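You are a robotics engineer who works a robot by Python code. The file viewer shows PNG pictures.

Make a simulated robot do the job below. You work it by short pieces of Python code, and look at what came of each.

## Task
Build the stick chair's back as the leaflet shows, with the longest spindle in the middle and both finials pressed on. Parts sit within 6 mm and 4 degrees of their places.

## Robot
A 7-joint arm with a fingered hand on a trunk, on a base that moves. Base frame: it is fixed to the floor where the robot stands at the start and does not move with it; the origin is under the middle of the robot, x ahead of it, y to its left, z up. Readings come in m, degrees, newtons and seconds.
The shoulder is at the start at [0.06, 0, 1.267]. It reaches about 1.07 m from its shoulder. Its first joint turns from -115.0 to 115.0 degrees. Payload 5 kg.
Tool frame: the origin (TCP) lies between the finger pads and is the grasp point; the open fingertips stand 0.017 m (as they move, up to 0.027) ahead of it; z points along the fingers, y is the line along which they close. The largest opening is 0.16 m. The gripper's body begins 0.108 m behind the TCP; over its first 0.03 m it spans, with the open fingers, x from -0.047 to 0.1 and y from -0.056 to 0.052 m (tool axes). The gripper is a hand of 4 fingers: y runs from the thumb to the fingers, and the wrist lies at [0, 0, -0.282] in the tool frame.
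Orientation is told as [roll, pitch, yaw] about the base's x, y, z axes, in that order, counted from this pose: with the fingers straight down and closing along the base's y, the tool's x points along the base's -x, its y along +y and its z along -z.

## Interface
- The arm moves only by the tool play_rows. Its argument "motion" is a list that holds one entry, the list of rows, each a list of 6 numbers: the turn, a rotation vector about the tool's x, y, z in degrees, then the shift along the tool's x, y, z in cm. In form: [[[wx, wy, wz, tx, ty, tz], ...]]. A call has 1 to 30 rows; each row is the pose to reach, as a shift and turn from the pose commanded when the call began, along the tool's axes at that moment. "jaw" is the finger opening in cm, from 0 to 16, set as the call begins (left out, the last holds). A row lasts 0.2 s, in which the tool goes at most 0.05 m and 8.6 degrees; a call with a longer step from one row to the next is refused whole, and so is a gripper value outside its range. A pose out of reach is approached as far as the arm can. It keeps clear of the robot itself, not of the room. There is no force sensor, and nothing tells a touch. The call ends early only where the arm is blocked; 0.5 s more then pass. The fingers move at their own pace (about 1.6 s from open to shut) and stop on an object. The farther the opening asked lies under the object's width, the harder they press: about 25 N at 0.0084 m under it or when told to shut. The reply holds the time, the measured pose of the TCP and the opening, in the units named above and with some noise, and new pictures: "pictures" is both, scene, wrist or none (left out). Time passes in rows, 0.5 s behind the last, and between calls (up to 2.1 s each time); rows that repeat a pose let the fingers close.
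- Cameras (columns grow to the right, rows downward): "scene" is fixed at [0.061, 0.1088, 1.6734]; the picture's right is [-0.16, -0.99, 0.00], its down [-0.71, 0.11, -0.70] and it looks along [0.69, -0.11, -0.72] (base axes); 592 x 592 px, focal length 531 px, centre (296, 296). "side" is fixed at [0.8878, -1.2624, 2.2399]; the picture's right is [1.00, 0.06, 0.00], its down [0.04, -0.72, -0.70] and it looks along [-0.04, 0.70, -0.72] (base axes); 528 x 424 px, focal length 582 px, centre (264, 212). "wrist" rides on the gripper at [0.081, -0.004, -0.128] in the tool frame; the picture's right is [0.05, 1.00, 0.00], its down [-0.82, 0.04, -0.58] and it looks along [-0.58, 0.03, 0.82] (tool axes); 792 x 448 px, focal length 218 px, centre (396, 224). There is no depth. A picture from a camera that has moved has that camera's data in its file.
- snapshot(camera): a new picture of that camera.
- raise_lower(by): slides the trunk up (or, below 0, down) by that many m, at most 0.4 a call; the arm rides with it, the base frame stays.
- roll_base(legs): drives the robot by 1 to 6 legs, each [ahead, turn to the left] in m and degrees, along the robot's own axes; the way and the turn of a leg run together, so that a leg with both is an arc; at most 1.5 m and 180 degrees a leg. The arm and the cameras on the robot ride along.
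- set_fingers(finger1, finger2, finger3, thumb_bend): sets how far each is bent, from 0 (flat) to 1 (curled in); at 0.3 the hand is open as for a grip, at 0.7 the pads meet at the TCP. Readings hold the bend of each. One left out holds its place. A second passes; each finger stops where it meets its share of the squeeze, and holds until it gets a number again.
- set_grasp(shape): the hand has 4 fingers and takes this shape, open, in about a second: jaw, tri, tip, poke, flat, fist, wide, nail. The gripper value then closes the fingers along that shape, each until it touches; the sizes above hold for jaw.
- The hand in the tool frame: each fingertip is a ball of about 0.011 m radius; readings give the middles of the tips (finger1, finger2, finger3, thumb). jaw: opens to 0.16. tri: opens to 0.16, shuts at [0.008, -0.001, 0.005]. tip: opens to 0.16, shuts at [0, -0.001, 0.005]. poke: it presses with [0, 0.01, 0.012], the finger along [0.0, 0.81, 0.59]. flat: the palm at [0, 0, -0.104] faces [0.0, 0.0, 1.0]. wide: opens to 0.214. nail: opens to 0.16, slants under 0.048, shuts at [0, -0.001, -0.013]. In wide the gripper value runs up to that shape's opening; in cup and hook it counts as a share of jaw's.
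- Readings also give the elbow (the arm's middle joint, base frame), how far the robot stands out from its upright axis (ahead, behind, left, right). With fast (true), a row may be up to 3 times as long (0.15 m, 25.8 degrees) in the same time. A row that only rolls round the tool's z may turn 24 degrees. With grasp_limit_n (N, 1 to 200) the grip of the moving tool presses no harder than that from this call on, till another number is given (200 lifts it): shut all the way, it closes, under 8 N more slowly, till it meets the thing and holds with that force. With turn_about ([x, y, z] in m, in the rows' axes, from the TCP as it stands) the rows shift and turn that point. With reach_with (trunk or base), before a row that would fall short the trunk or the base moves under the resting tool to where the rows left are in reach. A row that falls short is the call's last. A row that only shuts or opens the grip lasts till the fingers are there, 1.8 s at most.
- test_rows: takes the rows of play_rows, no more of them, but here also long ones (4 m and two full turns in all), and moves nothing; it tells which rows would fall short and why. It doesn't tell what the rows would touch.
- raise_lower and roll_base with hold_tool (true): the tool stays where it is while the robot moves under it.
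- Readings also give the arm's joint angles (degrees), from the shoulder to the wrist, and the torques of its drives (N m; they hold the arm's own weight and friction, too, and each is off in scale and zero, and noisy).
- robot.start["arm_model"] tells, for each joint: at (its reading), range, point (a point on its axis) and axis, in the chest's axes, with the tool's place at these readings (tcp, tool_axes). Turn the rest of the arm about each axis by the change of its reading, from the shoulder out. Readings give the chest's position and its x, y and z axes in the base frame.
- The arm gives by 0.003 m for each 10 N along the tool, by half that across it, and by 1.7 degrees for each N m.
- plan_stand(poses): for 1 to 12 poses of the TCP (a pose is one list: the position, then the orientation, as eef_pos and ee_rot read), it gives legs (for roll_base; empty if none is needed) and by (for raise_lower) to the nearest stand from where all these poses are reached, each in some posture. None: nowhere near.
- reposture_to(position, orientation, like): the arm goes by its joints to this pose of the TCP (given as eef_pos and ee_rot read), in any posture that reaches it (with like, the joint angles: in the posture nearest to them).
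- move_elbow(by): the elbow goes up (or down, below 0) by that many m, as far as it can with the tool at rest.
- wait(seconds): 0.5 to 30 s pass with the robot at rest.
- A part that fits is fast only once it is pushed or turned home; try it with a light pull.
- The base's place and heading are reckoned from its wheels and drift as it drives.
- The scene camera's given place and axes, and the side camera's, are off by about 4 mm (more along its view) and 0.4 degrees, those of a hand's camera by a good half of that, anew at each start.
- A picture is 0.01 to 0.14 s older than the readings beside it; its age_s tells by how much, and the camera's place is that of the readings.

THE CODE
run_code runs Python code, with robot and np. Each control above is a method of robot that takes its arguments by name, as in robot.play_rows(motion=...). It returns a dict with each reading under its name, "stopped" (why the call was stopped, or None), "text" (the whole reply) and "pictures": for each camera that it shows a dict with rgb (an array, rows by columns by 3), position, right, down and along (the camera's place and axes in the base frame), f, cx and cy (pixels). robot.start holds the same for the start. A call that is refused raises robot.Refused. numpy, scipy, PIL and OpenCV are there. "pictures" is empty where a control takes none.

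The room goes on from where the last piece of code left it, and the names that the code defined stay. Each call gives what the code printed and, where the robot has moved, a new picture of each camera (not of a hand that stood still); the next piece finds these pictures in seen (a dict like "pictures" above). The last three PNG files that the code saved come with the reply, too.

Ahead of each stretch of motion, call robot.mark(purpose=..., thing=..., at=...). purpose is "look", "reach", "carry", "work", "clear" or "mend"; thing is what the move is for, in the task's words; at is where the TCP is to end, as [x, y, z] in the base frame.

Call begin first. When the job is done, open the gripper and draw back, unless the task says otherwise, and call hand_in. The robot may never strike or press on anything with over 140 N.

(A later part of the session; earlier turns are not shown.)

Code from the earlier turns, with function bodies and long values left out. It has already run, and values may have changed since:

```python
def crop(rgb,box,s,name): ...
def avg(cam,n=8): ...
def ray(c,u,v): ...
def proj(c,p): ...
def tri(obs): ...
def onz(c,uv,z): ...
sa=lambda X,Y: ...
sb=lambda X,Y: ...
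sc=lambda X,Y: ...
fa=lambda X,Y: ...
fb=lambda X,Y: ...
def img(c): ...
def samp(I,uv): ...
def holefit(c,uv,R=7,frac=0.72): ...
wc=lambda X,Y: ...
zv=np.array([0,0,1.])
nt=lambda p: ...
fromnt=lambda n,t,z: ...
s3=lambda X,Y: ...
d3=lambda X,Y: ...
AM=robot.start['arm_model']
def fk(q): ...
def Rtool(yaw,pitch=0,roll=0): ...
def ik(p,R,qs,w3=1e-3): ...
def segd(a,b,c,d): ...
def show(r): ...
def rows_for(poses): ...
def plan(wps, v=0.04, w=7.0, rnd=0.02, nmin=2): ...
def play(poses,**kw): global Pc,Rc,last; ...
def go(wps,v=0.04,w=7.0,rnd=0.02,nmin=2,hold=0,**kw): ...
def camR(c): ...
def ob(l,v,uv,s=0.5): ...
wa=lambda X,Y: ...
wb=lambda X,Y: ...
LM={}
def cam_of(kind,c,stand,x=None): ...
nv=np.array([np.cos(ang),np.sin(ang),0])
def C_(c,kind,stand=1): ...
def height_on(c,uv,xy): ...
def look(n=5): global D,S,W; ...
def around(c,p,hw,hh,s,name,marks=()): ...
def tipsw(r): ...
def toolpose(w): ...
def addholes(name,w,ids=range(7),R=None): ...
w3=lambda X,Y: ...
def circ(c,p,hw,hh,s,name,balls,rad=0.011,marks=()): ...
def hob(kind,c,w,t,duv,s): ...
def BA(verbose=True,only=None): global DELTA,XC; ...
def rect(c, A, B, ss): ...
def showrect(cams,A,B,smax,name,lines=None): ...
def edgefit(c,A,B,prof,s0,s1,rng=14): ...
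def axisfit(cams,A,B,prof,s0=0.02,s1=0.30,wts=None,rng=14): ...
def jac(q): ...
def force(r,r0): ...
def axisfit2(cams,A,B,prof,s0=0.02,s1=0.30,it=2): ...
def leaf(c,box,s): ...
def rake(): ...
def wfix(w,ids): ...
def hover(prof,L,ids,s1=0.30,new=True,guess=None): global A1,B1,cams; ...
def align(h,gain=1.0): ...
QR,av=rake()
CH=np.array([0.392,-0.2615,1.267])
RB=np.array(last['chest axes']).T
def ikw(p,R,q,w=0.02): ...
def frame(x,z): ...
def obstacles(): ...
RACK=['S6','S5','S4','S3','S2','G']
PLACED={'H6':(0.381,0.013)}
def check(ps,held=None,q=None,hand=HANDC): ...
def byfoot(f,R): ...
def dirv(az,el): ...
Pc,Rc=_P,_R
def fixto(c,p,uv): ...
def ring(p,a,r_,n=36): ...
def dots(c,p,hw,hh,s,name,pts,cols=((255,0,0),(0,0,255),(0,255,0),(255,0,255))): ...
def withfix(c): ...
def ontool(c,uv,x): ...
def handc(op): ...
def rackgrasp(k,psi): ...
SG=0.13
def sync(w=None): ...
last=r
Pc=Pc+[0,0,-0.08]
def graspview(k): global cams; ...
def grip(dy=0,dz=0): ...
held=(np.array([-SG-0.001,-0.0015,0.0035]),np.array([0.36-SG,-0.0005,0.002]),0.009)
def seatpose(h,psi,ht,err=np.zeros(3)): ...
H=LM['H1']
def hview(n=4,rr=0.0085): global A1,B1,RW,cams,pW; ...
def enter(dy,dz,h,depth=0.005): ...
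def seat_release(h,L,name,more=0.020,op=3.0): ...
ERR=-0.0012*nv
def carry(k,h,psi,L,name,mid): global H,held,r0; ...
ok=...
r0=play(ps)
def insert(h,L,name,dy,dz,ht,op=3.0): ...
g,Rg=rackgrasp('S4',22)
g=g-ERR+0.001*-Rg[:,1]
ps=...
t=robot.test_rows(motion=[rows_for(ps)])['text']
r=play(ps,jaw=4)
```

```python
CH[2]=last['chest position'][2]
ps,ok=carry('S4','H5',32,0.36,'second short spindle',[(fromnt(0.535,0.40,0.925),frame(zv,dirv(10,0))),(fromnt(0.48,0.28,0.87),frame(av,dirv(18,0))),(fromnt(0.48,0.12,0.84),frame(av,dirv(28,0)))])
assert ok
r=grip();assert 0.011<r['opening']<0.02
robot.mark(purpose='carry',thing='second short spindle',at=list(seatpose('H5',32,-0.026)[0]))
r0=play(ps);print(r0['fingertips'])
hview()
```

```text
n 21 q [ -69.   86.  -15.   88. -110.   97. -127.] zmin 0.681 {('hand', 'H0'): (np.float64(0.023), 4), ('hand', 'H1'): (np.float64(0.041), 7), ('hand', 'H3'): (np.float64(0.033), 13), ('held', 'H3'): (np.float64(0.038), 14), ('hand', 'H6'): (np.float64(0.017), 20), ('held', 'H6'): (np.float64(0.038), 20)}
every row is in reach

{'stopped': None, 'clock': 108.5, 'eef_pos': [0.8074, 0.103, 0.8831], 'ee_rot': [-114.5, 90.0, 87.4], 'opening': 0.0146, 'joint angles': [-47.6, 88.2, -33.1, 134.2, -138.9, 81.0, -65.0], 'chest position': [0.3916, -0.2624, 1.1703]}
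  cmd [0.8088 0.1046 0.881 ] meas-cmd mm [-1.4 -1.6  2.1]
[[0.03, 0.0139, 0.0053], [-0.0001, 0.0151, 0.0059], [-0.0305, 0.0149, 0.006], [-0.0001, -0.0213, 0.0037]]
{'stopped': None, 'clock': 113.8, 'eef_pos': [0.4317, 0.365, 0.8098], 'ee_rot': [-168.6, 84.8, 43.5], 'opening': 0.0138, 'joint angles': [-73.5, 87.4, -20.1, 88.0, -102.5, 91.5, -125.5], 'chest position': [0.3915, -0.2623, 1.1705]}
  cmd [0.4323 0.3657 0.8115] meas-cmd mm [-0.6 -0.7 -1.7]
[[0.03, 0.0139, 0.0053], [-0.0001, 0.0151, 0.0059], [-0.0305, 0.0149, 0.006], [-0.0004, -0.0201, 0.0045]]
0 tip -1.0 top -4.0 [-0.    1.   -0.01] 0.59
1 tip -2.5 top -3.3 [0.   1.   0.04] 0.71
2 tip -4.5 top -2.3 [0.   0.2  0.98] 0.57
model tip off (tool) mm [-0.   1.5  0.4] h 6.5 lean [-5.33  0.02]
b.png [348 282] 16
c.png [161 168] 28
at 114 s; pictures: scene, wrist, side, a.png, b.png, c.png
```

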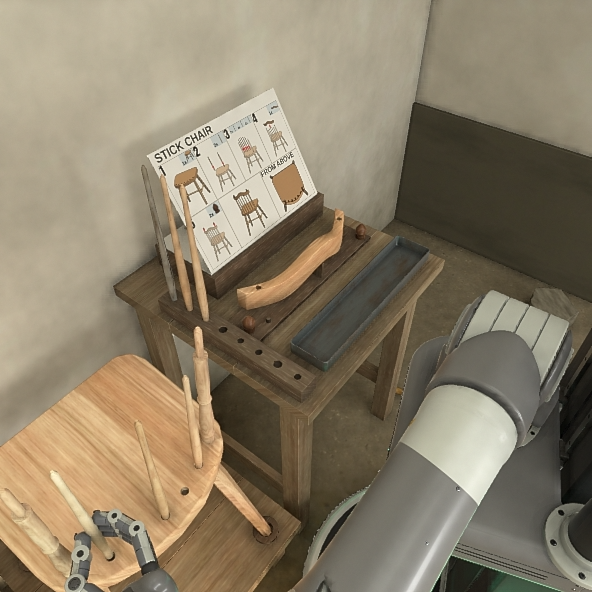

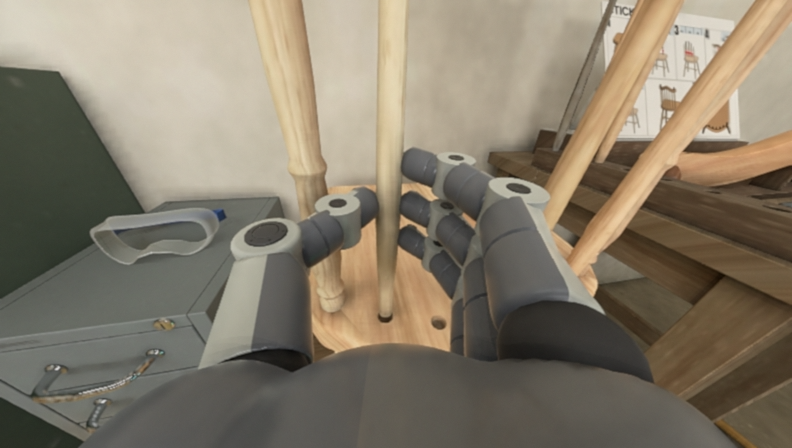

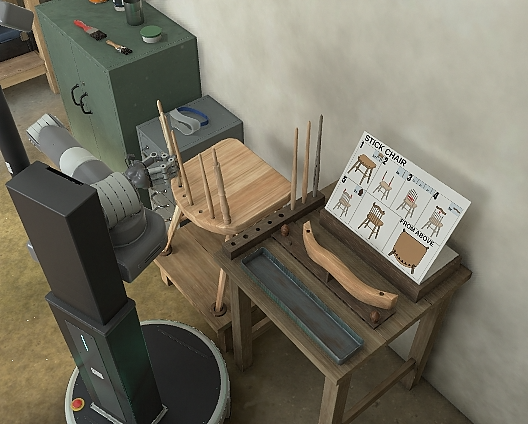

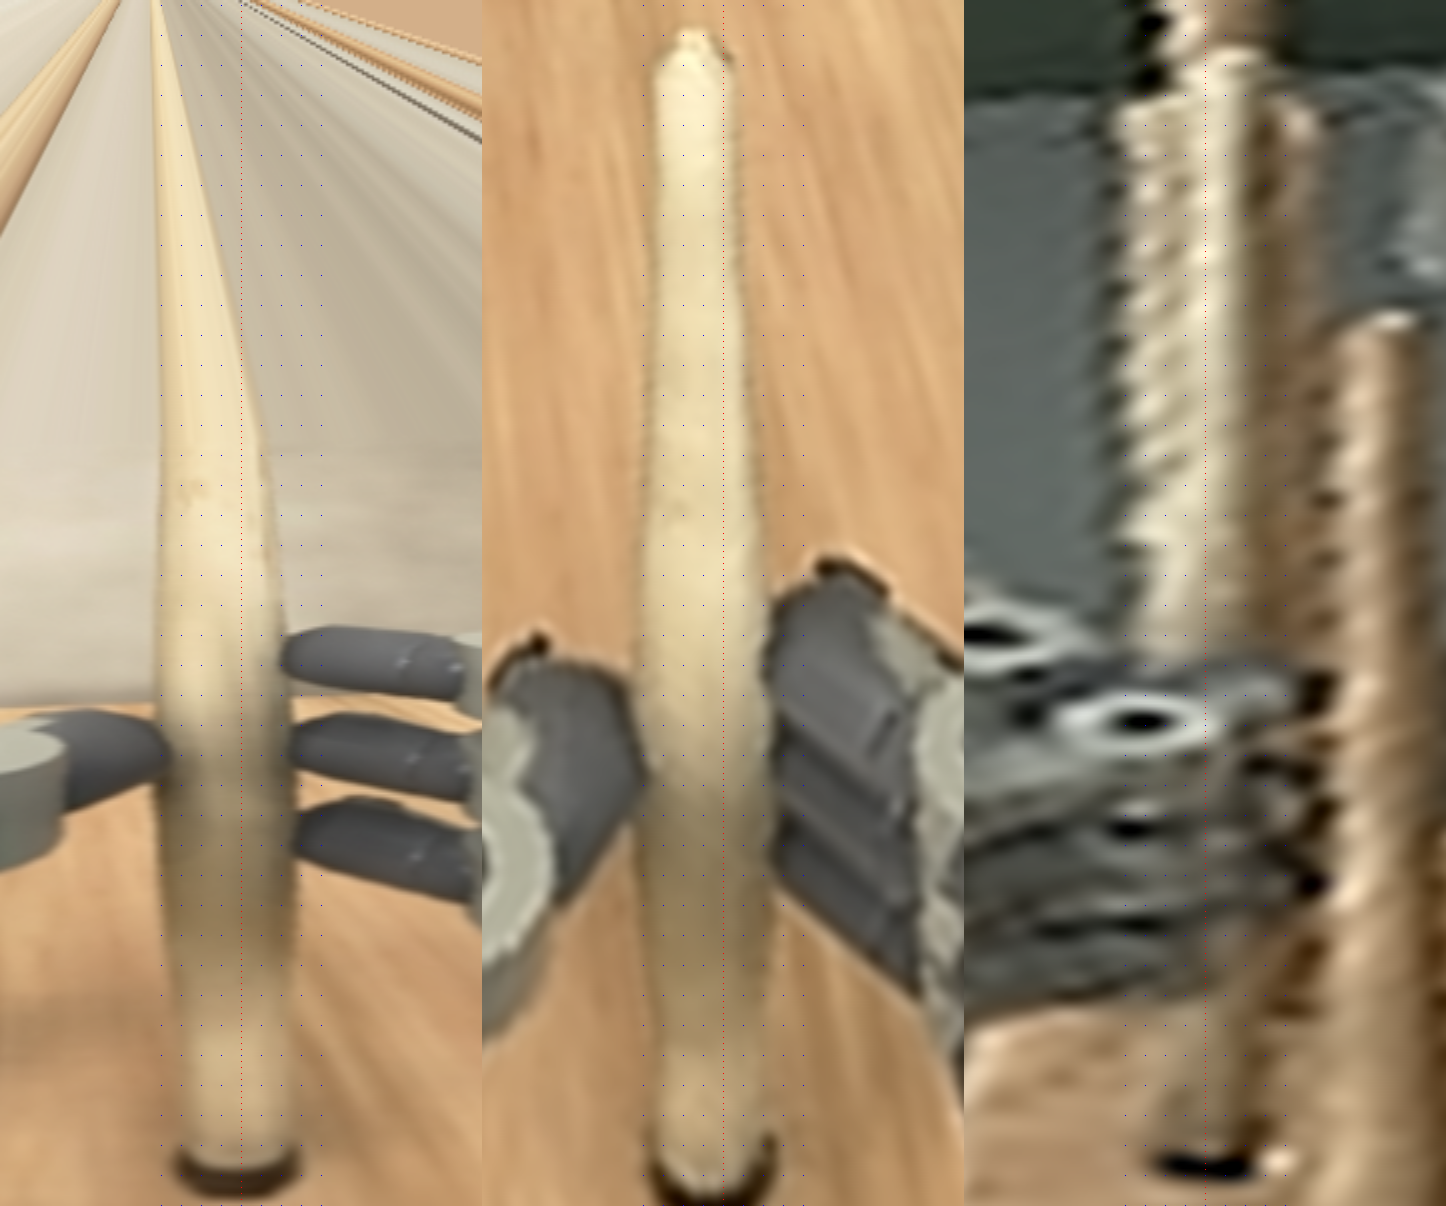

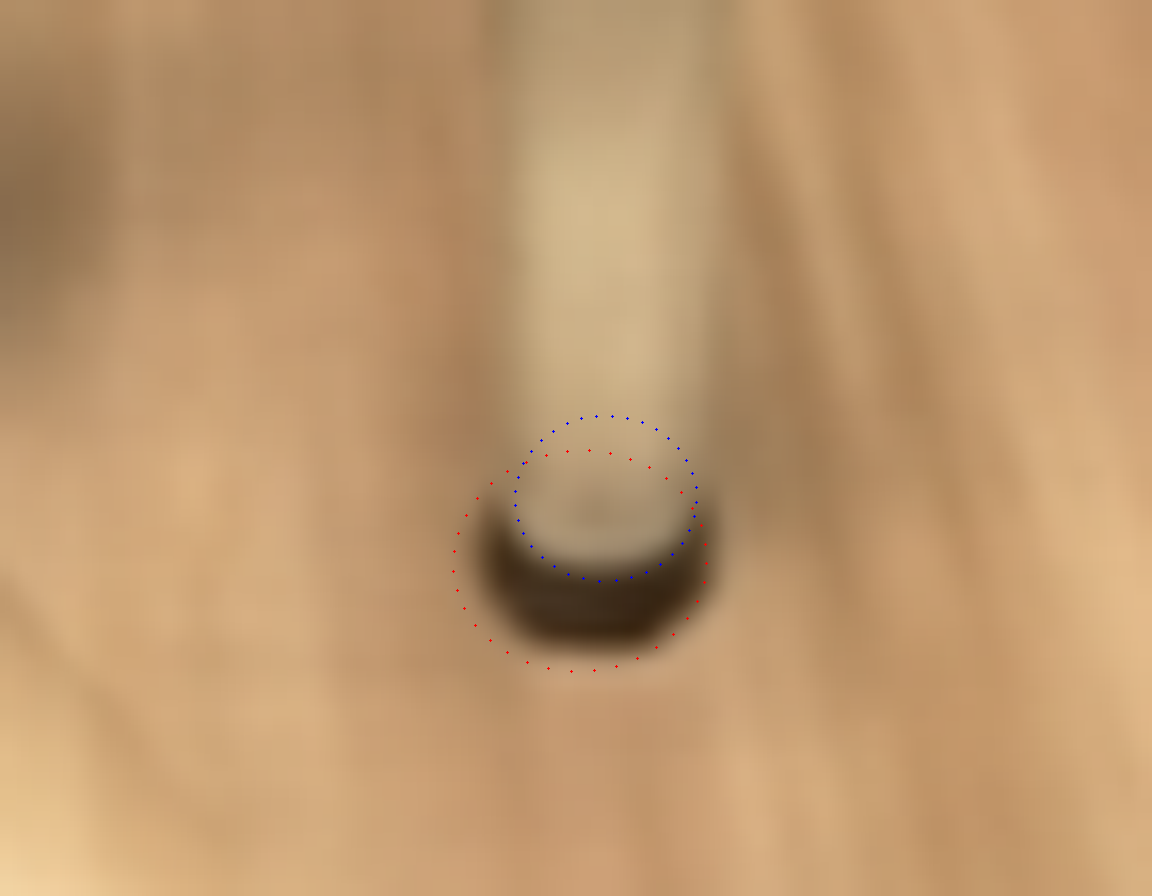

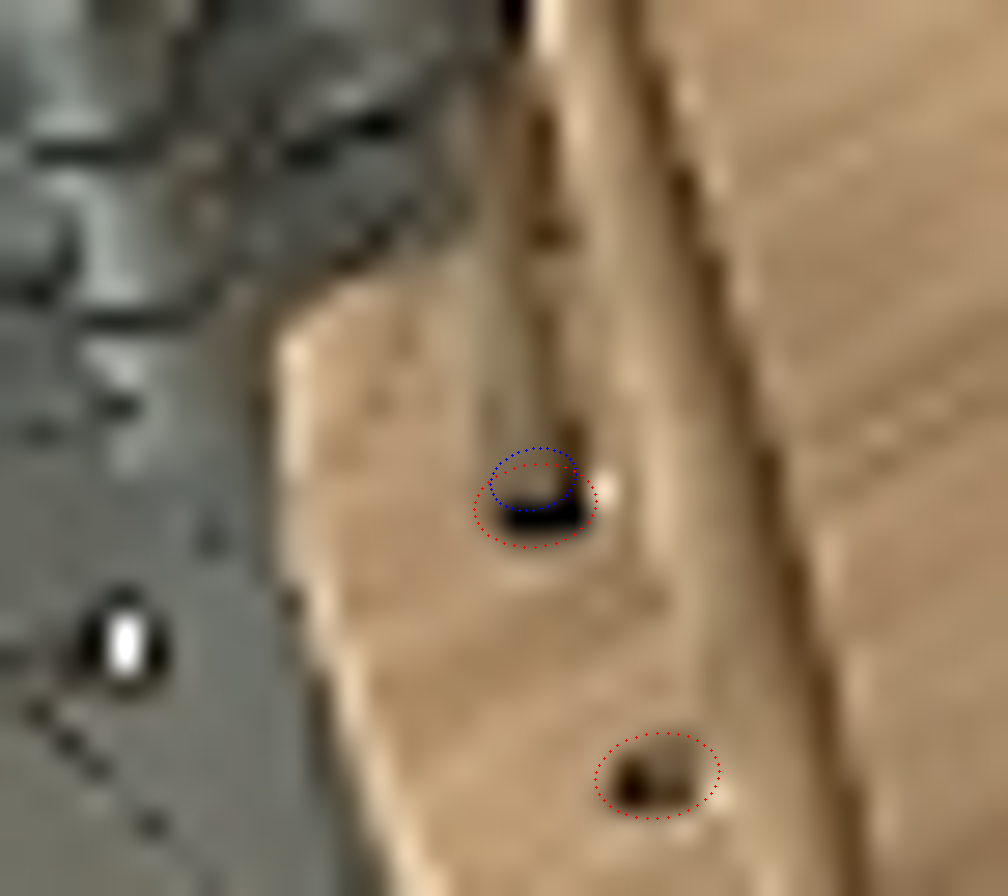

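```python
insert('H5',0.36,'second short spindle',-0.0002,0.0,0.007)
g,Rg=rackgrasp('S3',33);g=g-ERR+0.0015*-Rg[:,1]+0.001*Rg[:,2]
ps=plan([(Pc-0.06*Rc[:,2]+[0,0,0.01],Rc),(fromnt(0.48,0.13,0.82),frame(zv,dirv(25,0))),(fromnt(0.485,0.29,0.85),frame(zv,dirv(18,0))),(fromnt(0.54,0.41,0.88),frame(zv,dirv(18,0))),(g-0.07*Rg[:,2],Rg),(g,Rg)],v=0.04,rnd=0.012)
check(ps,hand=handc(0.04));t=robot.test_rows(motion=[rows_for(ps)])['text'];print(t)
```

```text
{'stopped': None, 'clock': 115.3, 'eef_pos': [0.4311, 0.3658, 0.7995], 'ee_rot': [-169.2, 84.9, 42.8], 'opening': 0.0139, 'joint angles': [-72.4, 88.3, -19.2, 86.6, -103.7, 92.5, -126.0], 'chest position': [0.3911, -0.2617, 1.1674]}
  cmd [0.433  0.3667 0.7986] meas-cmd mm [-1.9 -0.9  0.9]
(array([-0.9,  0.7,  0.1]), array([-0.1,  0.3, -0.2, -0.4,  0.3,  0.2,  0.1])) [[0.03, 0.0139, 0.0053], [-0.0001, 0.0151, 0.0059], [-0.0305, 0.0149, 0.006], [-0.0004, -0.0201, 0.0045]]
sunk 0.010299999999999976
t.png origin 349 281 scale 10
{'stopped': None, 'clock': 116.5, 'eef_pos': [0.4311, 0.3666, 0.7786], 'ee_rot': [-169.6, 84.8, 42.4], 'opening': 0.0139, 'joint angles': [-72.0, 91.4, -19.1, 83.3, -103.2, 92.9, -126.4], 'chest position': [0.3912, -0.2616, 1.1674]}
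  cmd [0.4343 0.3679 0.7787] meas-cmd mm [-3.2 -1.3 -0.1]
(array([-1. ,  1. ,  0.3]), array([-0.1,  0.2, -0.1, -0.3,  0.2,  0.2,  0.1]))
{'stopped': None, 'clock': 117.6, 'eef_pos': [0.431, 0.3668, 0.7789], 'ee_rot': [-168.4, 84.9, 43.5], 'opening': 0.0296, 'joint angles': [-72.0, 91.4, -19.1, 83.3, -103.2, 92.9, -126.3], 'chest position': [0.3912, -0.2615, 1.1674]}
  cmd [0.4343 0.3679 0.7787] meas-cmd mm [-3.3 -1.1  0.2]
n 20 q [ -39.   94.  -45.  124. -159.   84.  -60.] zmin 9 {('hand', 'H6'): (np.float64(0.013), 0), ('hand', 'H5'): (np.float64(0.012), 0), ('hand', 'H3'): (np.float64(0.029), 6), ('hand', 'H1'): (np.float64(0.04), 9), ('hand', 'H0'): (np.float64(0.026), 13), ('hand', 'S3'): (np.float64(0.009), 19), ('hand', 'S2'): (np.float64(0.033), 19), ('arm', 'H1'): (np.float64(0.042), 19)}
every row is in reach
fingertips at the last pose, as now bent (base frame): [[0.905, 0.159, 0.912], [0.906, 0.159, 0.882], [0.906, 0.159, 0.852], [0.874, 0.202, 0.882]]
at 118 s; pictures: scene, wrist, side, t.png
```

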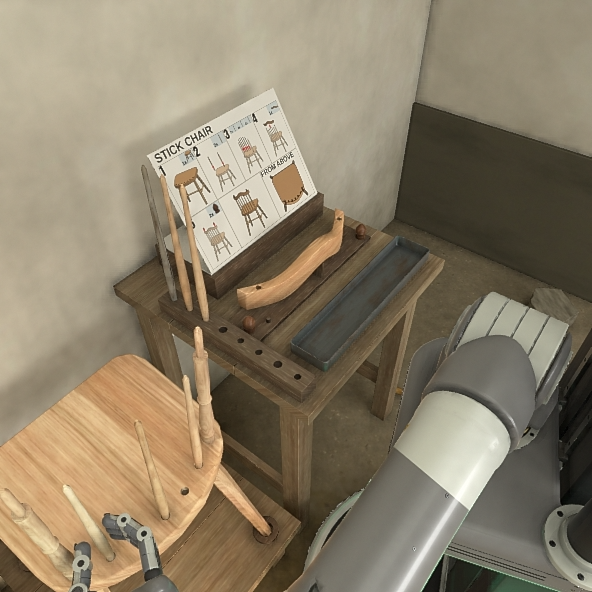

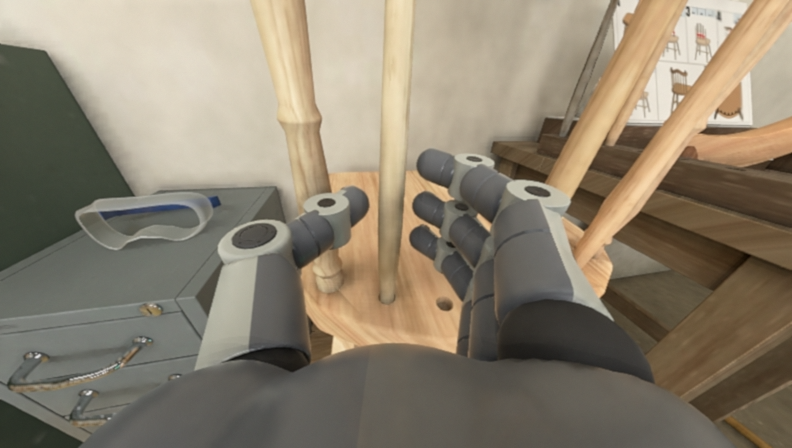

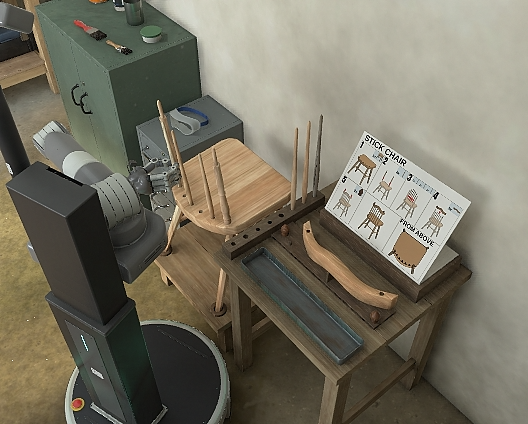

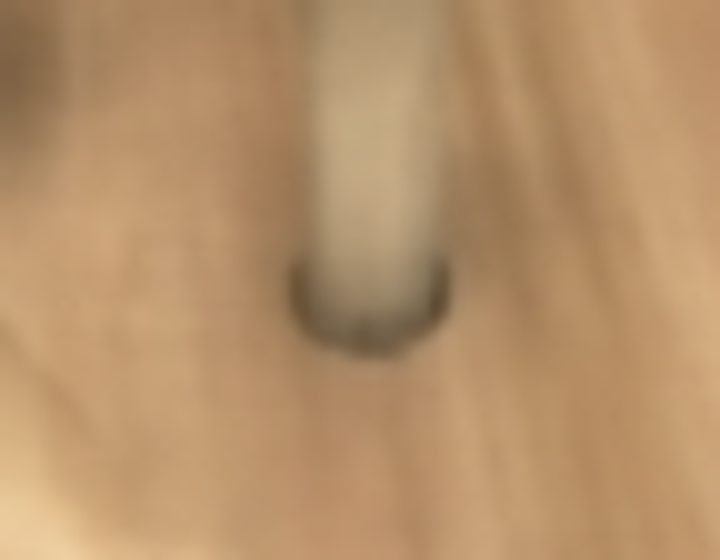

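```python
import inspect
robot.mark(purpose='reach',thing='medium spindle',at=list(g))
play(ps,jaw=4); graspview('S3')
```

```text
{'stopped': None, 'clock': 122.2, 'eef_pos': [0.8887, 0.1758, 0.8802], 'ee_rot': [-11.0, 89.9, -157.8], 'opening': 0.0389, 'joint angles': [-44.6, 100.2, -48.1, 123.6, -153.6, 76.9, -51.1], 'chest position': [0.3906, -0.2634, 1.1729]}
  cmd [0.8877 0.1765 0.881 ] meas-cmd mm [ 1.  -0.7 -0.8]
axis in hand [ 0.9 -1.1  4.4]
0 -0.8 0.2 [-0.    1.   -0.01] 0.61
1 0.5 -0.2 [-0.    0.88 -0.47] 0.6
2 0.2 -0.8 [0.   0.54 0.84] 0.61
None origin 285 57 scale 3
None origin 152 237 scale 7
None origin 263 158 scale 14
at 122 s; pictures: scene, wrist, side, a.png, b.png, c.png
```

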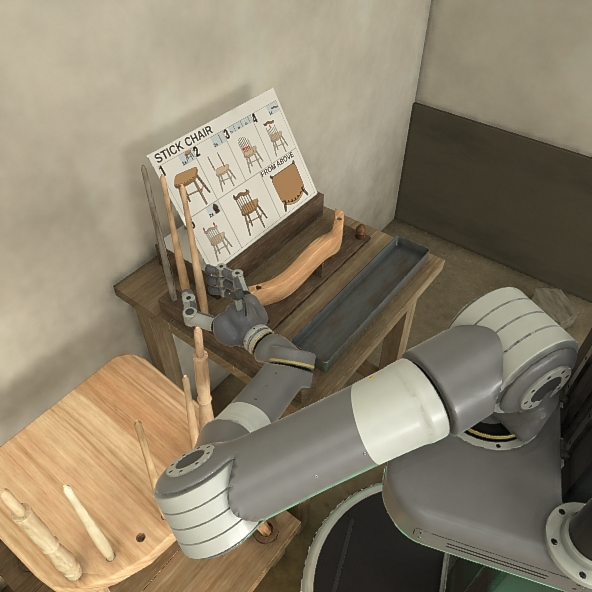

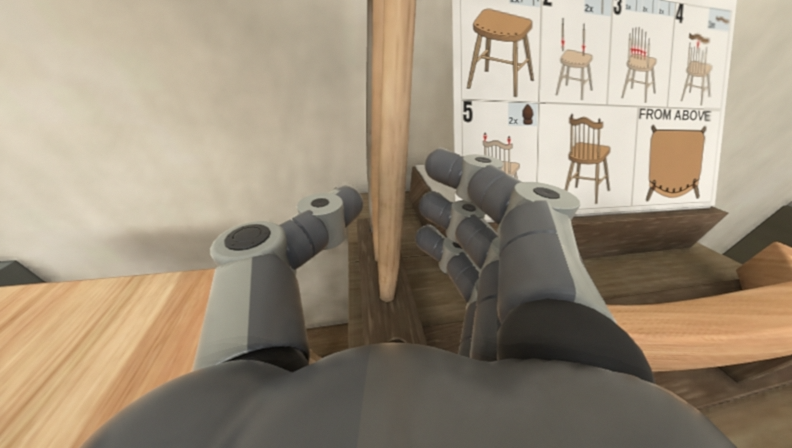

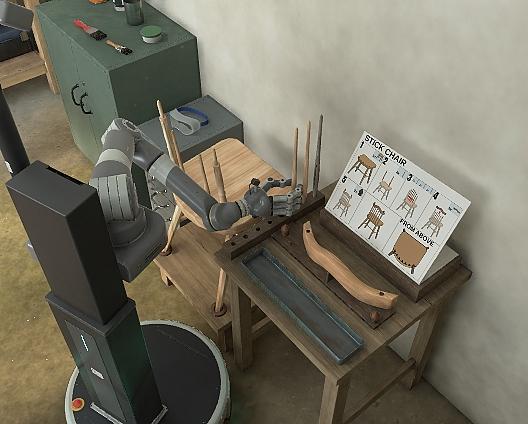

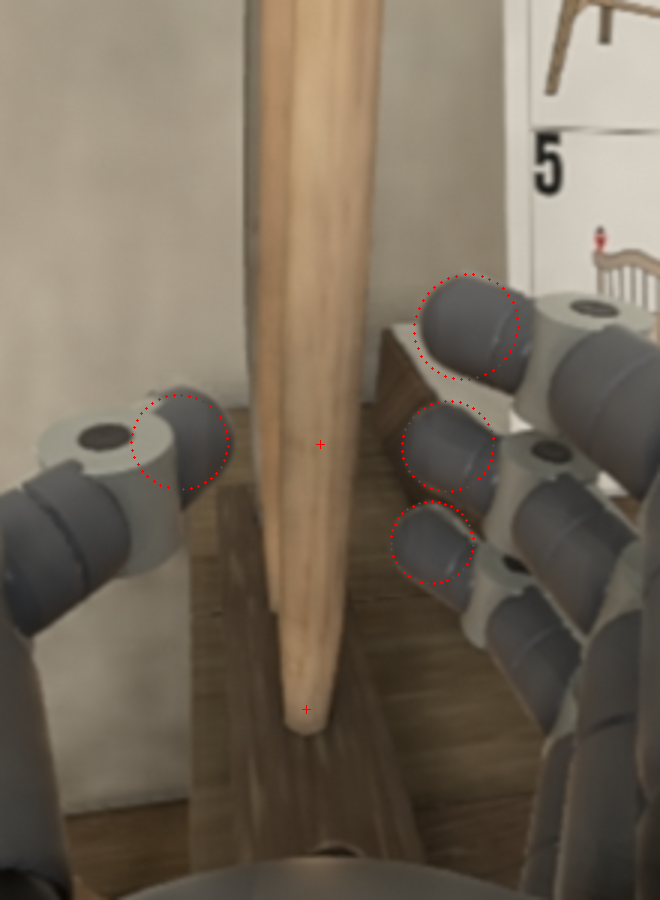

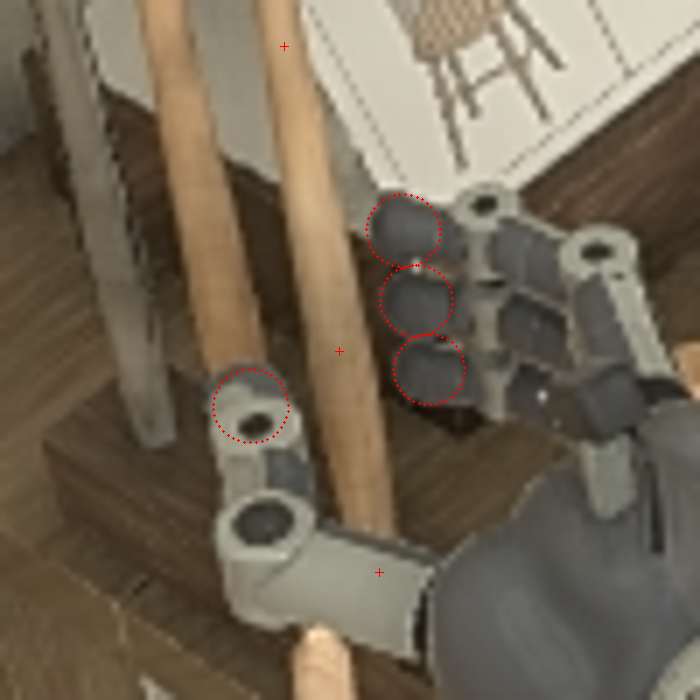

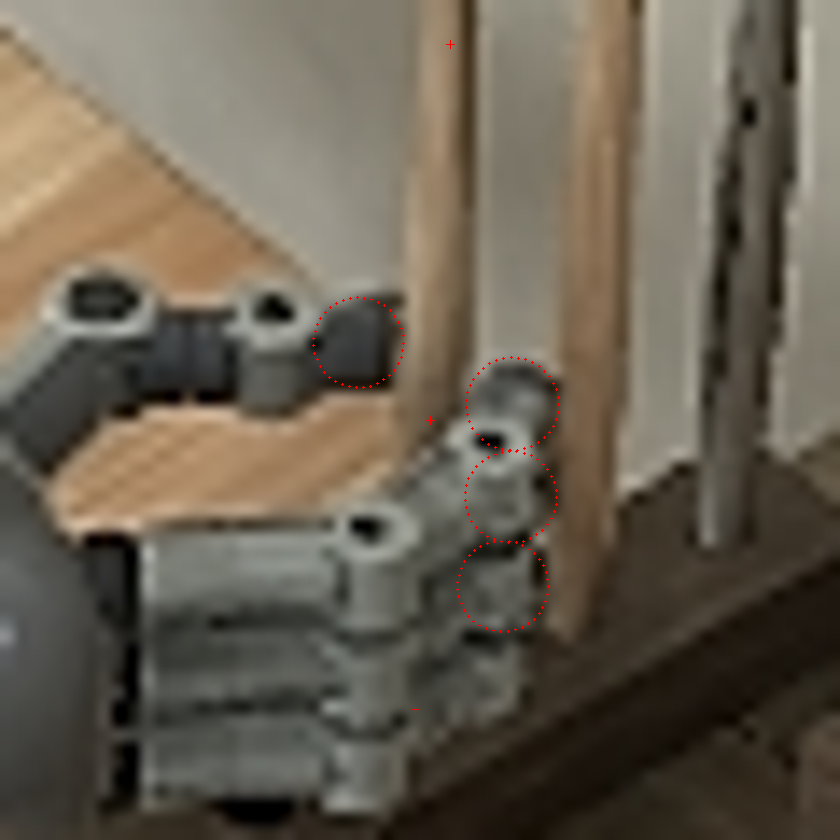

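```python
CH[2]=last['chest position'][2]
held=(np.array([-SG-0.001,-0.0015,0.004]),np.array([0.387-SG,-0.0015,0.0035]),0.009)
print(PLACED)
q0=np.array(last['joint angles'])
for h in ['H4','H2']:
  for psi in [15,22,27,32,37,42,47,52,57,62]:
    for op in (0.014,0.026):
        p,R=seatpose(h,psi,-0.025)
        print(h,psi,op,end=' ');check([(p-0.06*R[:,2],R),(p-0.045*R[:,2],R),(p-0.03*R[:,2],R),(p-0.015*R[:,2],R),(p,R)],q=np.array([-72.0, 91.4, -19.1, 83.3, -103.2, 92.9, -126.3]),hand=handc(op))
```

```text
4
unreach 3 0.09830762952908809
unreach 4 0.09425383284693298
n 5 q [-112.  155.  -34.  129.  -41. -107. -138.] zmin 9 {('hand', 'H3'): (np.float64(-0.003), 4), ('hand', 'H5'): (np.float64(0.016), 4)}
H4 52 0.014 unreach 0 0.11029421327076713
unreach 1 0.10540325902407785
unreach 2 0.1008045214178035
unreach 3 0.09650492444091403
unreach 4 0.09251100420284138
n 5 q [-112.  155.  -36.  132.  -46. -108. -137.] zmin 9 {('hand', 'H3'): (np.float64(-0.002), 4), ('hand', 'H5'): (np.float64(0.022), 4)}
H4 52 0.026 unreach 0 0.11029421327076713
unreach 1 0.10540325902407785
unreach 2 0.1008045214178035
unreach 3 0.09650492444091403
unreach 4 0.09251100420284138
n 5 q [-112.  155.  -36.  132.  -46. -108. -137.] zmin 9 {('hand', 'H3'): (np.float64(-0.006), 4), ('hand', 'H5'): (np.float64(0.017), 4)}
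H4 57 0.014 unreach 0 0.10873853770507519
unreach 1 0.10387944318895682
unreach 2 0.09931635137673434
unreach 3 0.09505623833792871
unreach 4 0.09110567441327906
n 5 q [-112.  155.  -38.  133.  -51. -108. -136.] zmin 9 {('hand', 'H3'): (np.float64(-0.006), 4), ('hand', 'H5'): (np.float64(0.023), 4)}
H4 57 0.026 unreach 0 0.10873853770507519
unreach 1 0.10387944318895682
unreach 2 0.09931635137673434
unreach 3 0.09505623833792871
unreach 4 0.09110567441327906
n 5 q [-112.  155.  -38.  133.  -51. -108. -136.] zmin 9 {('hand', 'H3'): (np.float64(-0.009), 4), ('hand', 'H5'): (np.float64(0.019), 4)}
H4 62 0.014 unreach 0 0.10758361027151178
unreach 1 0.10274132668567074
unreach 2 0.09819860678140535
unreach 3 0.0939624642083513
unreach 4 0.09003949017306759
n 5 q [-112.  155.  -41.  135.  -56. -109. -135.] zmin 9 {('hand', 'H3'): (np.float64(-0.009), 4), ('hand', 'H5'): (np.float64(0.024), 4)}
H4 62 0.026 unreach 0 0.10758361027151178
unreach 1 0.10274132668567074
unreach 2 0.09819860678140535
unreach 3 0.0939624642083513
unreach 4 0.09003949017306759
n 5 q [-112.  155.  -41.  135.  -56. -109. -135.] zmin 9 {('hand', 'H3'): (np.float64(-0.013), 4), ('hand', 'H5'): (np.float64(0.02), 4)}
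H2 15 0.014 unreach 0 0.10796979101912783
unreach 1 0.10318791033339712
unreach 2 0.09869078547905717
unreach 3 0.09448442386856418
unreach 4 0.09057448016092363
n 5 q [-112.  155.  -34.  122.  -12. -102. -135.] zmin 9 {('hand', 'H3'): (np.float64(-0.018), 4), ('hand', 'H1'): (np.float64(0.024), 4)}
H2 15 0.026 unreach 0 0.10796979101912783
unreach 1 0.10318791033339712
unreach 2 0.09869078547905717
unreach 3 0.09448442386856418
unreach 4 0.09057448016092363
n 5 q [-112.  155.  -34.  122.  -12. -102. -135.] zmin 9 {('hand', 'H3'): (np.float64(-0.02), 4), ('hand', 'H1'): (np.float64(0.021), 4)}
H2 22 0.014 unreach 0 0.10801038183638205
unreach 1 0.10321779933930794
unreach 2 0.09870998720874906
unreach 3 0.09449308584519486
unreach 4 0.09057288950841294
n 5 q [-112.  155.  -35.  126.  -18. -103. -132.] zmin 9 {('hand', 'H3'): (np.float64(-0.011), 4), ('hand', 'H1'): (np.float64(0.022), 4)}
H2 22 0.026 unreach 0 0.10801038183638205
unreach 1 0.10321779933930794
unreach 2 0.09870998720874906
unreach 3 0.09449308584519486
unreach 4 0.09057288950841294
n 5 q [-112.  155.  -35.  126.  -18. -103. -132.] zmin 9 {('hand', 'H3'): (np.float64(-0.014), 4), ('hand', 'H1'): (np.float64(0.019), 4)}
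H2 27 0.014 unreach 0 0.10860421867484225
unreach 1 0.10377871279543036
unreach 2 0.0992376354044701
unreach 3 0.09498728427621195
unreach 4 0.09103361541035329
n 5 q [-112.  155.  -36.  129.  -22. -104. -131.] zmin 9 {('hand', 'H3'): (np.float64(-0.007), 4), ('hand', 'H1'): (np.float64(0.021), 4)}
H2 27 0.026 unreach 0 0.10860421867484225
unreach 1 0.10377871279543036
unreach 2 0.0992376354044701
unreach 3 0.09498728427621195
unreach 4 0.09103361541035329
n 5 q [-112.  155.  -36.  129.  -22. -104. -131.] zmin 9 {('hand', 'H3'): (np.float64(-0.01), 4), ('hand', 'H1'): (np.float64(0.017), 4)}
H2 32 0.014 unreach 0 0.10965703789861689
unreach 1 0.10477803084077689
unreach 2 0.1001828676475138
unreach 3 0.09587805087983631
unreach 4 0.09186974441623168
n 5 q [-112.  155.  -37.  132.  -26. -105. -129.] zmin 9 {('hand', 'H3'): (np.float64(-0.003), 4), ('hand', 'H1'): (np.float64(0.02), 4)}
H2 32 0.026 unreach 0 0.10965703789861689
unreach 1 0.10477803084077689
unreach 2 0.1001828676475138
unreach 3 0.09587805087983631
unreach 4 0.09186974441623168
n 5 q [-112.  155.  -37.  132.  -26. -105. -129.] zmin 9 {('hand', 'H3'): (np.float64(-0.006), 4), ('hand', 'H1'): (np.float64(0.016), 4)}
H2 37 0.014 unreach 0 0.11115121100667551
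unreach 1 0.10619898379141315
unreach 2 0.10152982458876744
unreach 3 0.09715048090852642
unreach 4 0.09306736225972152
n 5 q [-112.  155.  -38.  134.  -30. -106. -127.] zmin 9 {('hand', 'H3'): (np.float64(0.001), 4), ('hand', 'H1'): (np.float64(0.019), 4)}
H2 37 0.026 unreach 0 0.11115121100667551
unreach 1 0.10619898379141315
unreach 2 0.10152982458876744
unreach 3 0.09715048090852642
unreach 4 0.09306736225972152
n 5 q [-112.  155.  -38.  134.  -30. -106. -127.] zmin 9 {('hand', 'H3'): (np.float64(-0.003), 4), ('hand', 'H1'): (np.float64(0.014), 4)}
H2 42 0.014 unreach 0 0.11306263662221822
unreach 1 0.10801874413768067
unreach 2 0.10325700599777511
unreach 3 0.0987844432168144
unreach 4 0.09460773681529416
n 5 q [-112.  155.  -40.  137.  -34. -108. -126.] zmin 9 {('hand', 'H3'): (np.float64(0.005), 4), ('hand', 'H1'): (np.float64(0.017), 4)}
H2 42 0.026 unreach 0 0.11306263662221822
unreach 1 0.10801874413768067
unreach 2 0.10325700599777511
unreach 3 0.0987844432168144
unreach 4 0.09460773681529416
n 5 q [-112.  155.  -40.  137.  -34. -108. -126.] zmin 9 {('hand', 'H3'): (np.float64(0.001), 4), ('hand', 'H1'): (np.float64(0.013), 4)}
H2 47 0.014 unreach 0 0.11536105289871548
unreach 1 0.11020876395950929
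unreach 2 0.10533762404530121
unreach 3 0.10075494129481179
unreach 4 0.09646767911548723
n 5 q [-112.  155.  -42.  139.  -39. -109. -124.] zmin 9 {('hand', 'H3'): (np.float64(0.008), 4), ('hand', 'H1'): (np.float64(0.014), 4)}
H2 47 0.026 unreach 0 0.11536105289871548
unreach 1 0.11020876395950929
unreach 2 0.10533762404530121
unreach 3 0.10075494129481179
unreach 4 0.09646767911548723
n 5 q [-112.  155.  -42.  139.  -39. -109. -124.] zmin 9 {('hand', 'H3'): (np.float64(0.004), 4), ('hand', 'H1'): (np.float64(0.01), 4)}
H2 52 0.014 unreach 0 0.11801054004052007
unreach 1 0.11273529607897835
unreach 2 0.10774013135211065
unreach 3 0.10303263717993941
unreach 4 0.09862005324345333
n 5 q [-112.  155.  -44.  141.  -43. -110. -123.] zmin 9 {('hand', 'H1'): (np.float64(0.012), 4), ('hand', 'H3'): (np.float64(0.011), 4)}
H2 52 0.026 unreach 0 0.11801054004052007
unreach 1 0.11273529607897835
unreach 2 0.10774013135211065
unreach 3 0.10303263717993941
unreach 4 0.09862005324345333
n 5 q [-112.  155.  -44.  141.  -43. -110. -123.] zmin 9 {('hand', 'H3'): (np.float64(0.007), 4), ('hand', 'H1'): (np.float64(0.008), 4)}
H2 57 0.014 unreach 0 0.12121998161385857
unreach 1 0.11556012909513658
unreach 2 0.11042894440971522
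unreach 3 0.10558455046120904
unreach 4 0.10103444007801039
n 5 q [-112.  155.  -46.  143.  -48. -112. -121.] zmin 9 {('hand', 'H1'): (np.float64(0.009), 4), ('hand', 'H3'): (np.float64(0.014), 4)}
H2 57 0.026 unreach 0 0.12121998161385857
unreach 1 0.11556012909513658
unreach 2 0.11042894440971522
unreach 3 0.10558455046120904
unreach 4 0.10103444007801039
n 5 q [-112.  155.  -46.  143.  -48. -112. -121.] zmin 9 {('hand', 'H1'): (np.float64(0.005), 4), ('hand', 'H3'): (np.float64(0.01), 4)}
H2 62 0.014 unreach 0 0.12611917616777157
unreach 1 0.11937062254523162
unreach 2 0.11344013008468011
unreach 3 0.10837494196539714
unreach 4 0.10367795545254731
n 5 q [-112.  155.  -49.  145.  -53. -113. -120.] zmin 9 {('hand', 'H1'): (np.float64(0.006), 4), ('hand', 'H3'): (np.float64(0.016), 4)}
H2 62 0.026 unreach 0 0.12611917616777157
unreach 1 0.11937062254523162
unreach 2 0.11344013008468011
unreach 3 0.10837494196539714
unreach 4 0.10367795545254731
n 5 q [-112.  155.  -49.  145.  -53. -113. -120.] zmin 9 {('hand', 'H1'): (np.float64(0.002), 4), ('hand', 'H3'): (np.float64(0.012), 4)}
at 122 s; pictures: none, as the robot has not moved
```

```python
def hclear(p,R,op):
    O=obstacles();out={}
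    for on,(a,b,r_) in O.items():
        d=min(segd(p+R@np.array(x),p+R@np.array(y),a,b)-rr-r_ for x,y,rr in handc(op))
        if d<0.04: out[on]=round(float(d)*1000,1)
    return out
for psi in [27,30,33,36,39]:
    p,R=seatpose('H4',psi,-0.025);print(psi,hclear(p,R,0.014),hclear(p,R,0.028))
mid=[(fromnt(0.62,0.44,0.93),frame(zv,dirv(20,0))),(fromnt(0.535,0.40,0.925),frame(zv,dirv(12,0))),(fromnt(0.48,0.28,0.87),frame(av,dirv(18,0))),(fromnt(0.48,0.12,0.84),frame(av,dirv(28,0)))]
ps,ok=carry('S3','H4',34,0.387,'medium spindle',mid);print(ok,len(ps))
```

```text
27 {'H3': 12.1, 'H5': 11.2} {'H3': 7.4, 'H5': 6.8}
30 {'H3': 10.5, 'H5': 13.0} {'H3': 5.9, 'H5': 8.6}
33 {'H3': 8.7, 'H5': 14.9} {'H3': 4.3, 'H5': 10.2}
36 {'H3': 6.9, 'H5': 16.6} {'H3': 2.5, 'H5': 11.5}
39 {'H3': 5.2, 'H5': 17.9} {'H3': 0.6, 'H5': 12.8}
unreach 5 0.010508614038392651
unreach 6 0.016190765483666915
unreach 7 0.017150447577483834
unreach 8 0.015225927579786861
unreach 9 0.00788753363151899
unreach 11 0.006393043225642834
unreach 12 0.02088493474634164
unreach 13 0.035924490704974464
unreach 14 0.04327857344626811
unreach 15 0.04955329597872302
unreach 16 0.05649640284937283
unreach 17 0.06402827811782763
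unreach 18 0.07181180259384226
unreach 19 0.07676097487192046
unreach 20 0.07930596146416384
unreach 21 0.07781097971113565
unreach 22 0.07729797816712272
n 23 q [-112.  155.  -29.  123.  -24. -113. -136.] zmin 0.681 {('hand', 'S2'): (np.float64(0.029), 0), ('arm', 'H0'): (np.float64(0.021), 0), ('held', 'S2'): (np.float64(0.031), 0), ('hand', 'H0'): (np.float64(0.019), 7), ('hand', 'H1'): (np.float64(0.043), 10), ('hand', 'H3'): (np.float64(0.007), 22), ('held', 'H3'): (np.float64(0.039), 22), ('hand', 'H5'): (np.float64(0.014), 22), ('held', 'H5'): (np.float64(0.04), 22)}
every row is in reach

True 26
at 122 s; pictures: scene, wrist, side
```

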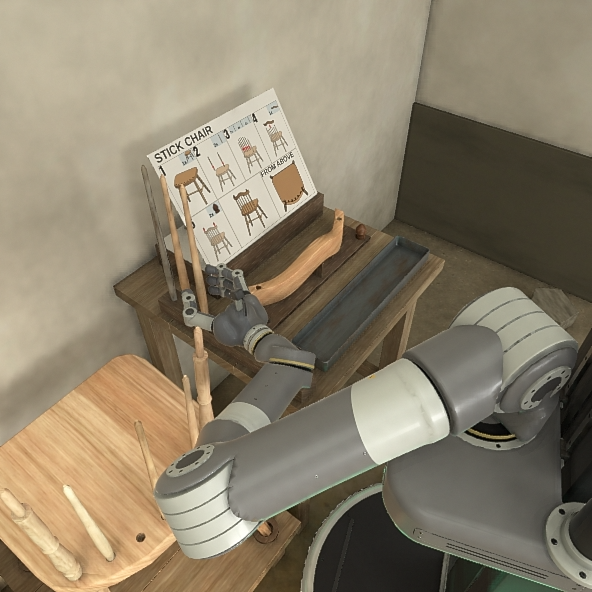

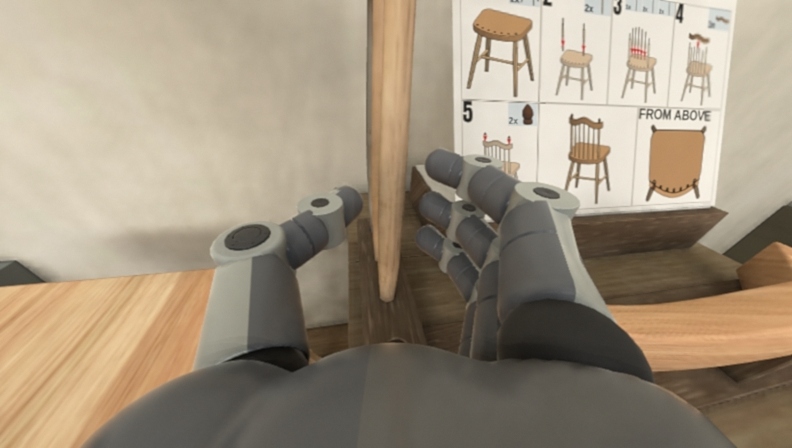

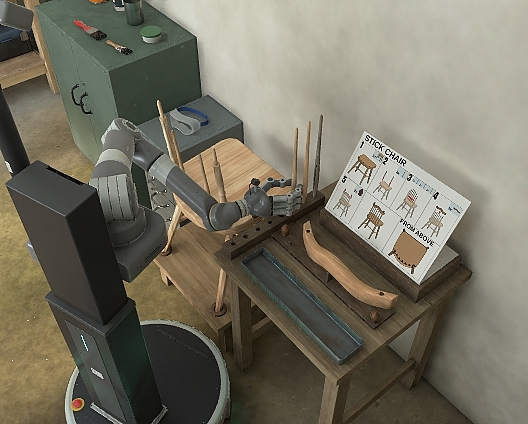

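```python
q0=np.array(AM['at'])
pp,RR,_=fk(np.array(last['joint angles']));print(RB@pp+CH,last['eef_pos'])
mid=[(fromnt(0.62,0.45,0.93),frame(zv,dirv(22,0))),(fromnt(0.525,0.40,0.925),frame(zv,dirv(14,0))),(fromnt(0.475,0.28,0.87),frame(av,dirv(18,0))),(fromnt(0.48,0.13,0.83),frame(av,dirv(27,0)))]
ps,ok=carry('S3','H4',29,0.387,'medium spindle',mid);print(ok,len(ps))
```

```text
[0.8875 0.1765 0.8803] [0.8887, 0.1758, 0.8802]
n 23 q [ -71.   85.  -16.   95. -105.   95. -121.] zmin 0.681 {('hand', 'S2'): (np.float64(0.029), 0), ('held', 'S2'): (np.float64(0.031), 0), ('hand', 'H0'): (np.float64(0.028), 7), ('hand', 'H3'): (np.float64(0.01), 22), ('held', 'H3'): (np.float64(0.037), 18), ('hand', 'H5'): (np.float64(0.011), 22), ('held', 'H5'): (np.float64(0.04), 22)}
every row is in reach

True 26
at 122 s; pictures: scene, wrist, side
```

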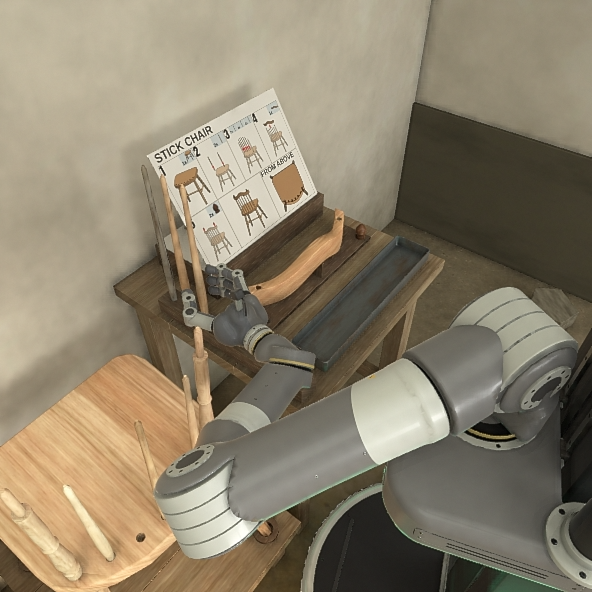

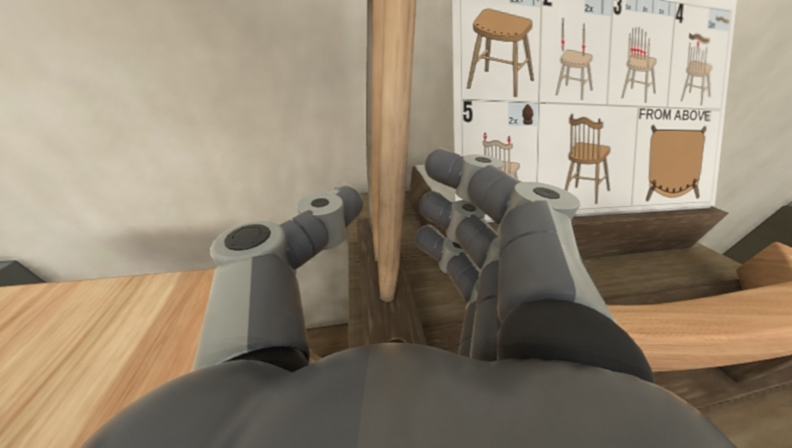

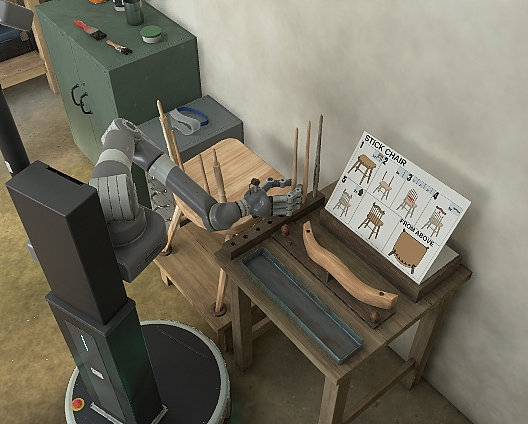

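```python
r=grip()
assert 0.011<r['opening']<0.02
robot.mark(purpose='carry',thing='medium spindle',at=list(ps[-1][0]-0.035*av))
r0=play(ps);hview()
```

```text
{'stopped': None, 'clock': 123.7, 'eef_pos': [0.8885, 0.1761, 0.8799], 'ee_rot': [-12.7, 89.8, -159.6], 'opening': 0.0131, 'joint angles': [-44.6, 100.2, -48.1, 123.6, -153.6, 76.9, -51.2], 'chest position': [0.3907, -0.2634, 1.1729]}
  cmd [0.8877 0.1765 0.881 ] meas-cmd mm [ 0.8 -0.4 -1.1]
[[0.0298, 0.0132, 0.0084], [0.0004, 0.0163, 0.0053], [-0.0302, 0.0154, 0.0073], [-0.001, -0.0237, 0.005]]
{'stopped': None, 'clock': 129.4, 'eef_pos': [0.4565, 0.3134, 0.8116], 'ee_rot': [-168.2, 85.3, 40.9], 'opening': 0.0128, 'joint angles': [-77.3, 86.4, -21.6, 96.3, -96.3, 87.4, -119.4], 'chest position': [0.3914, -0.2627, 1.1677]}
  cmd [0.4584 0.3141 0.8107] meas-cmd mm [-1.9 -0.7  0.9]
0 tip -0.8 top -4.0 [-0.    1.   -0.01] 0.54
1 tip -5.0 top -4.0 [-0.    1.   -0.05] 0.53
2 tip 5.0 top 0.0 [0.   0.16 0.99] 0.45
model tip off (tool) mm [ 0.1  2.1 -0.8] h 9.4 lean [-4.86 -0.16]
b.png [347 283] 16
c.png [166 177] 28
at 129 s; pictures: scene, wrist, side, a.png, b.png, c.png
```

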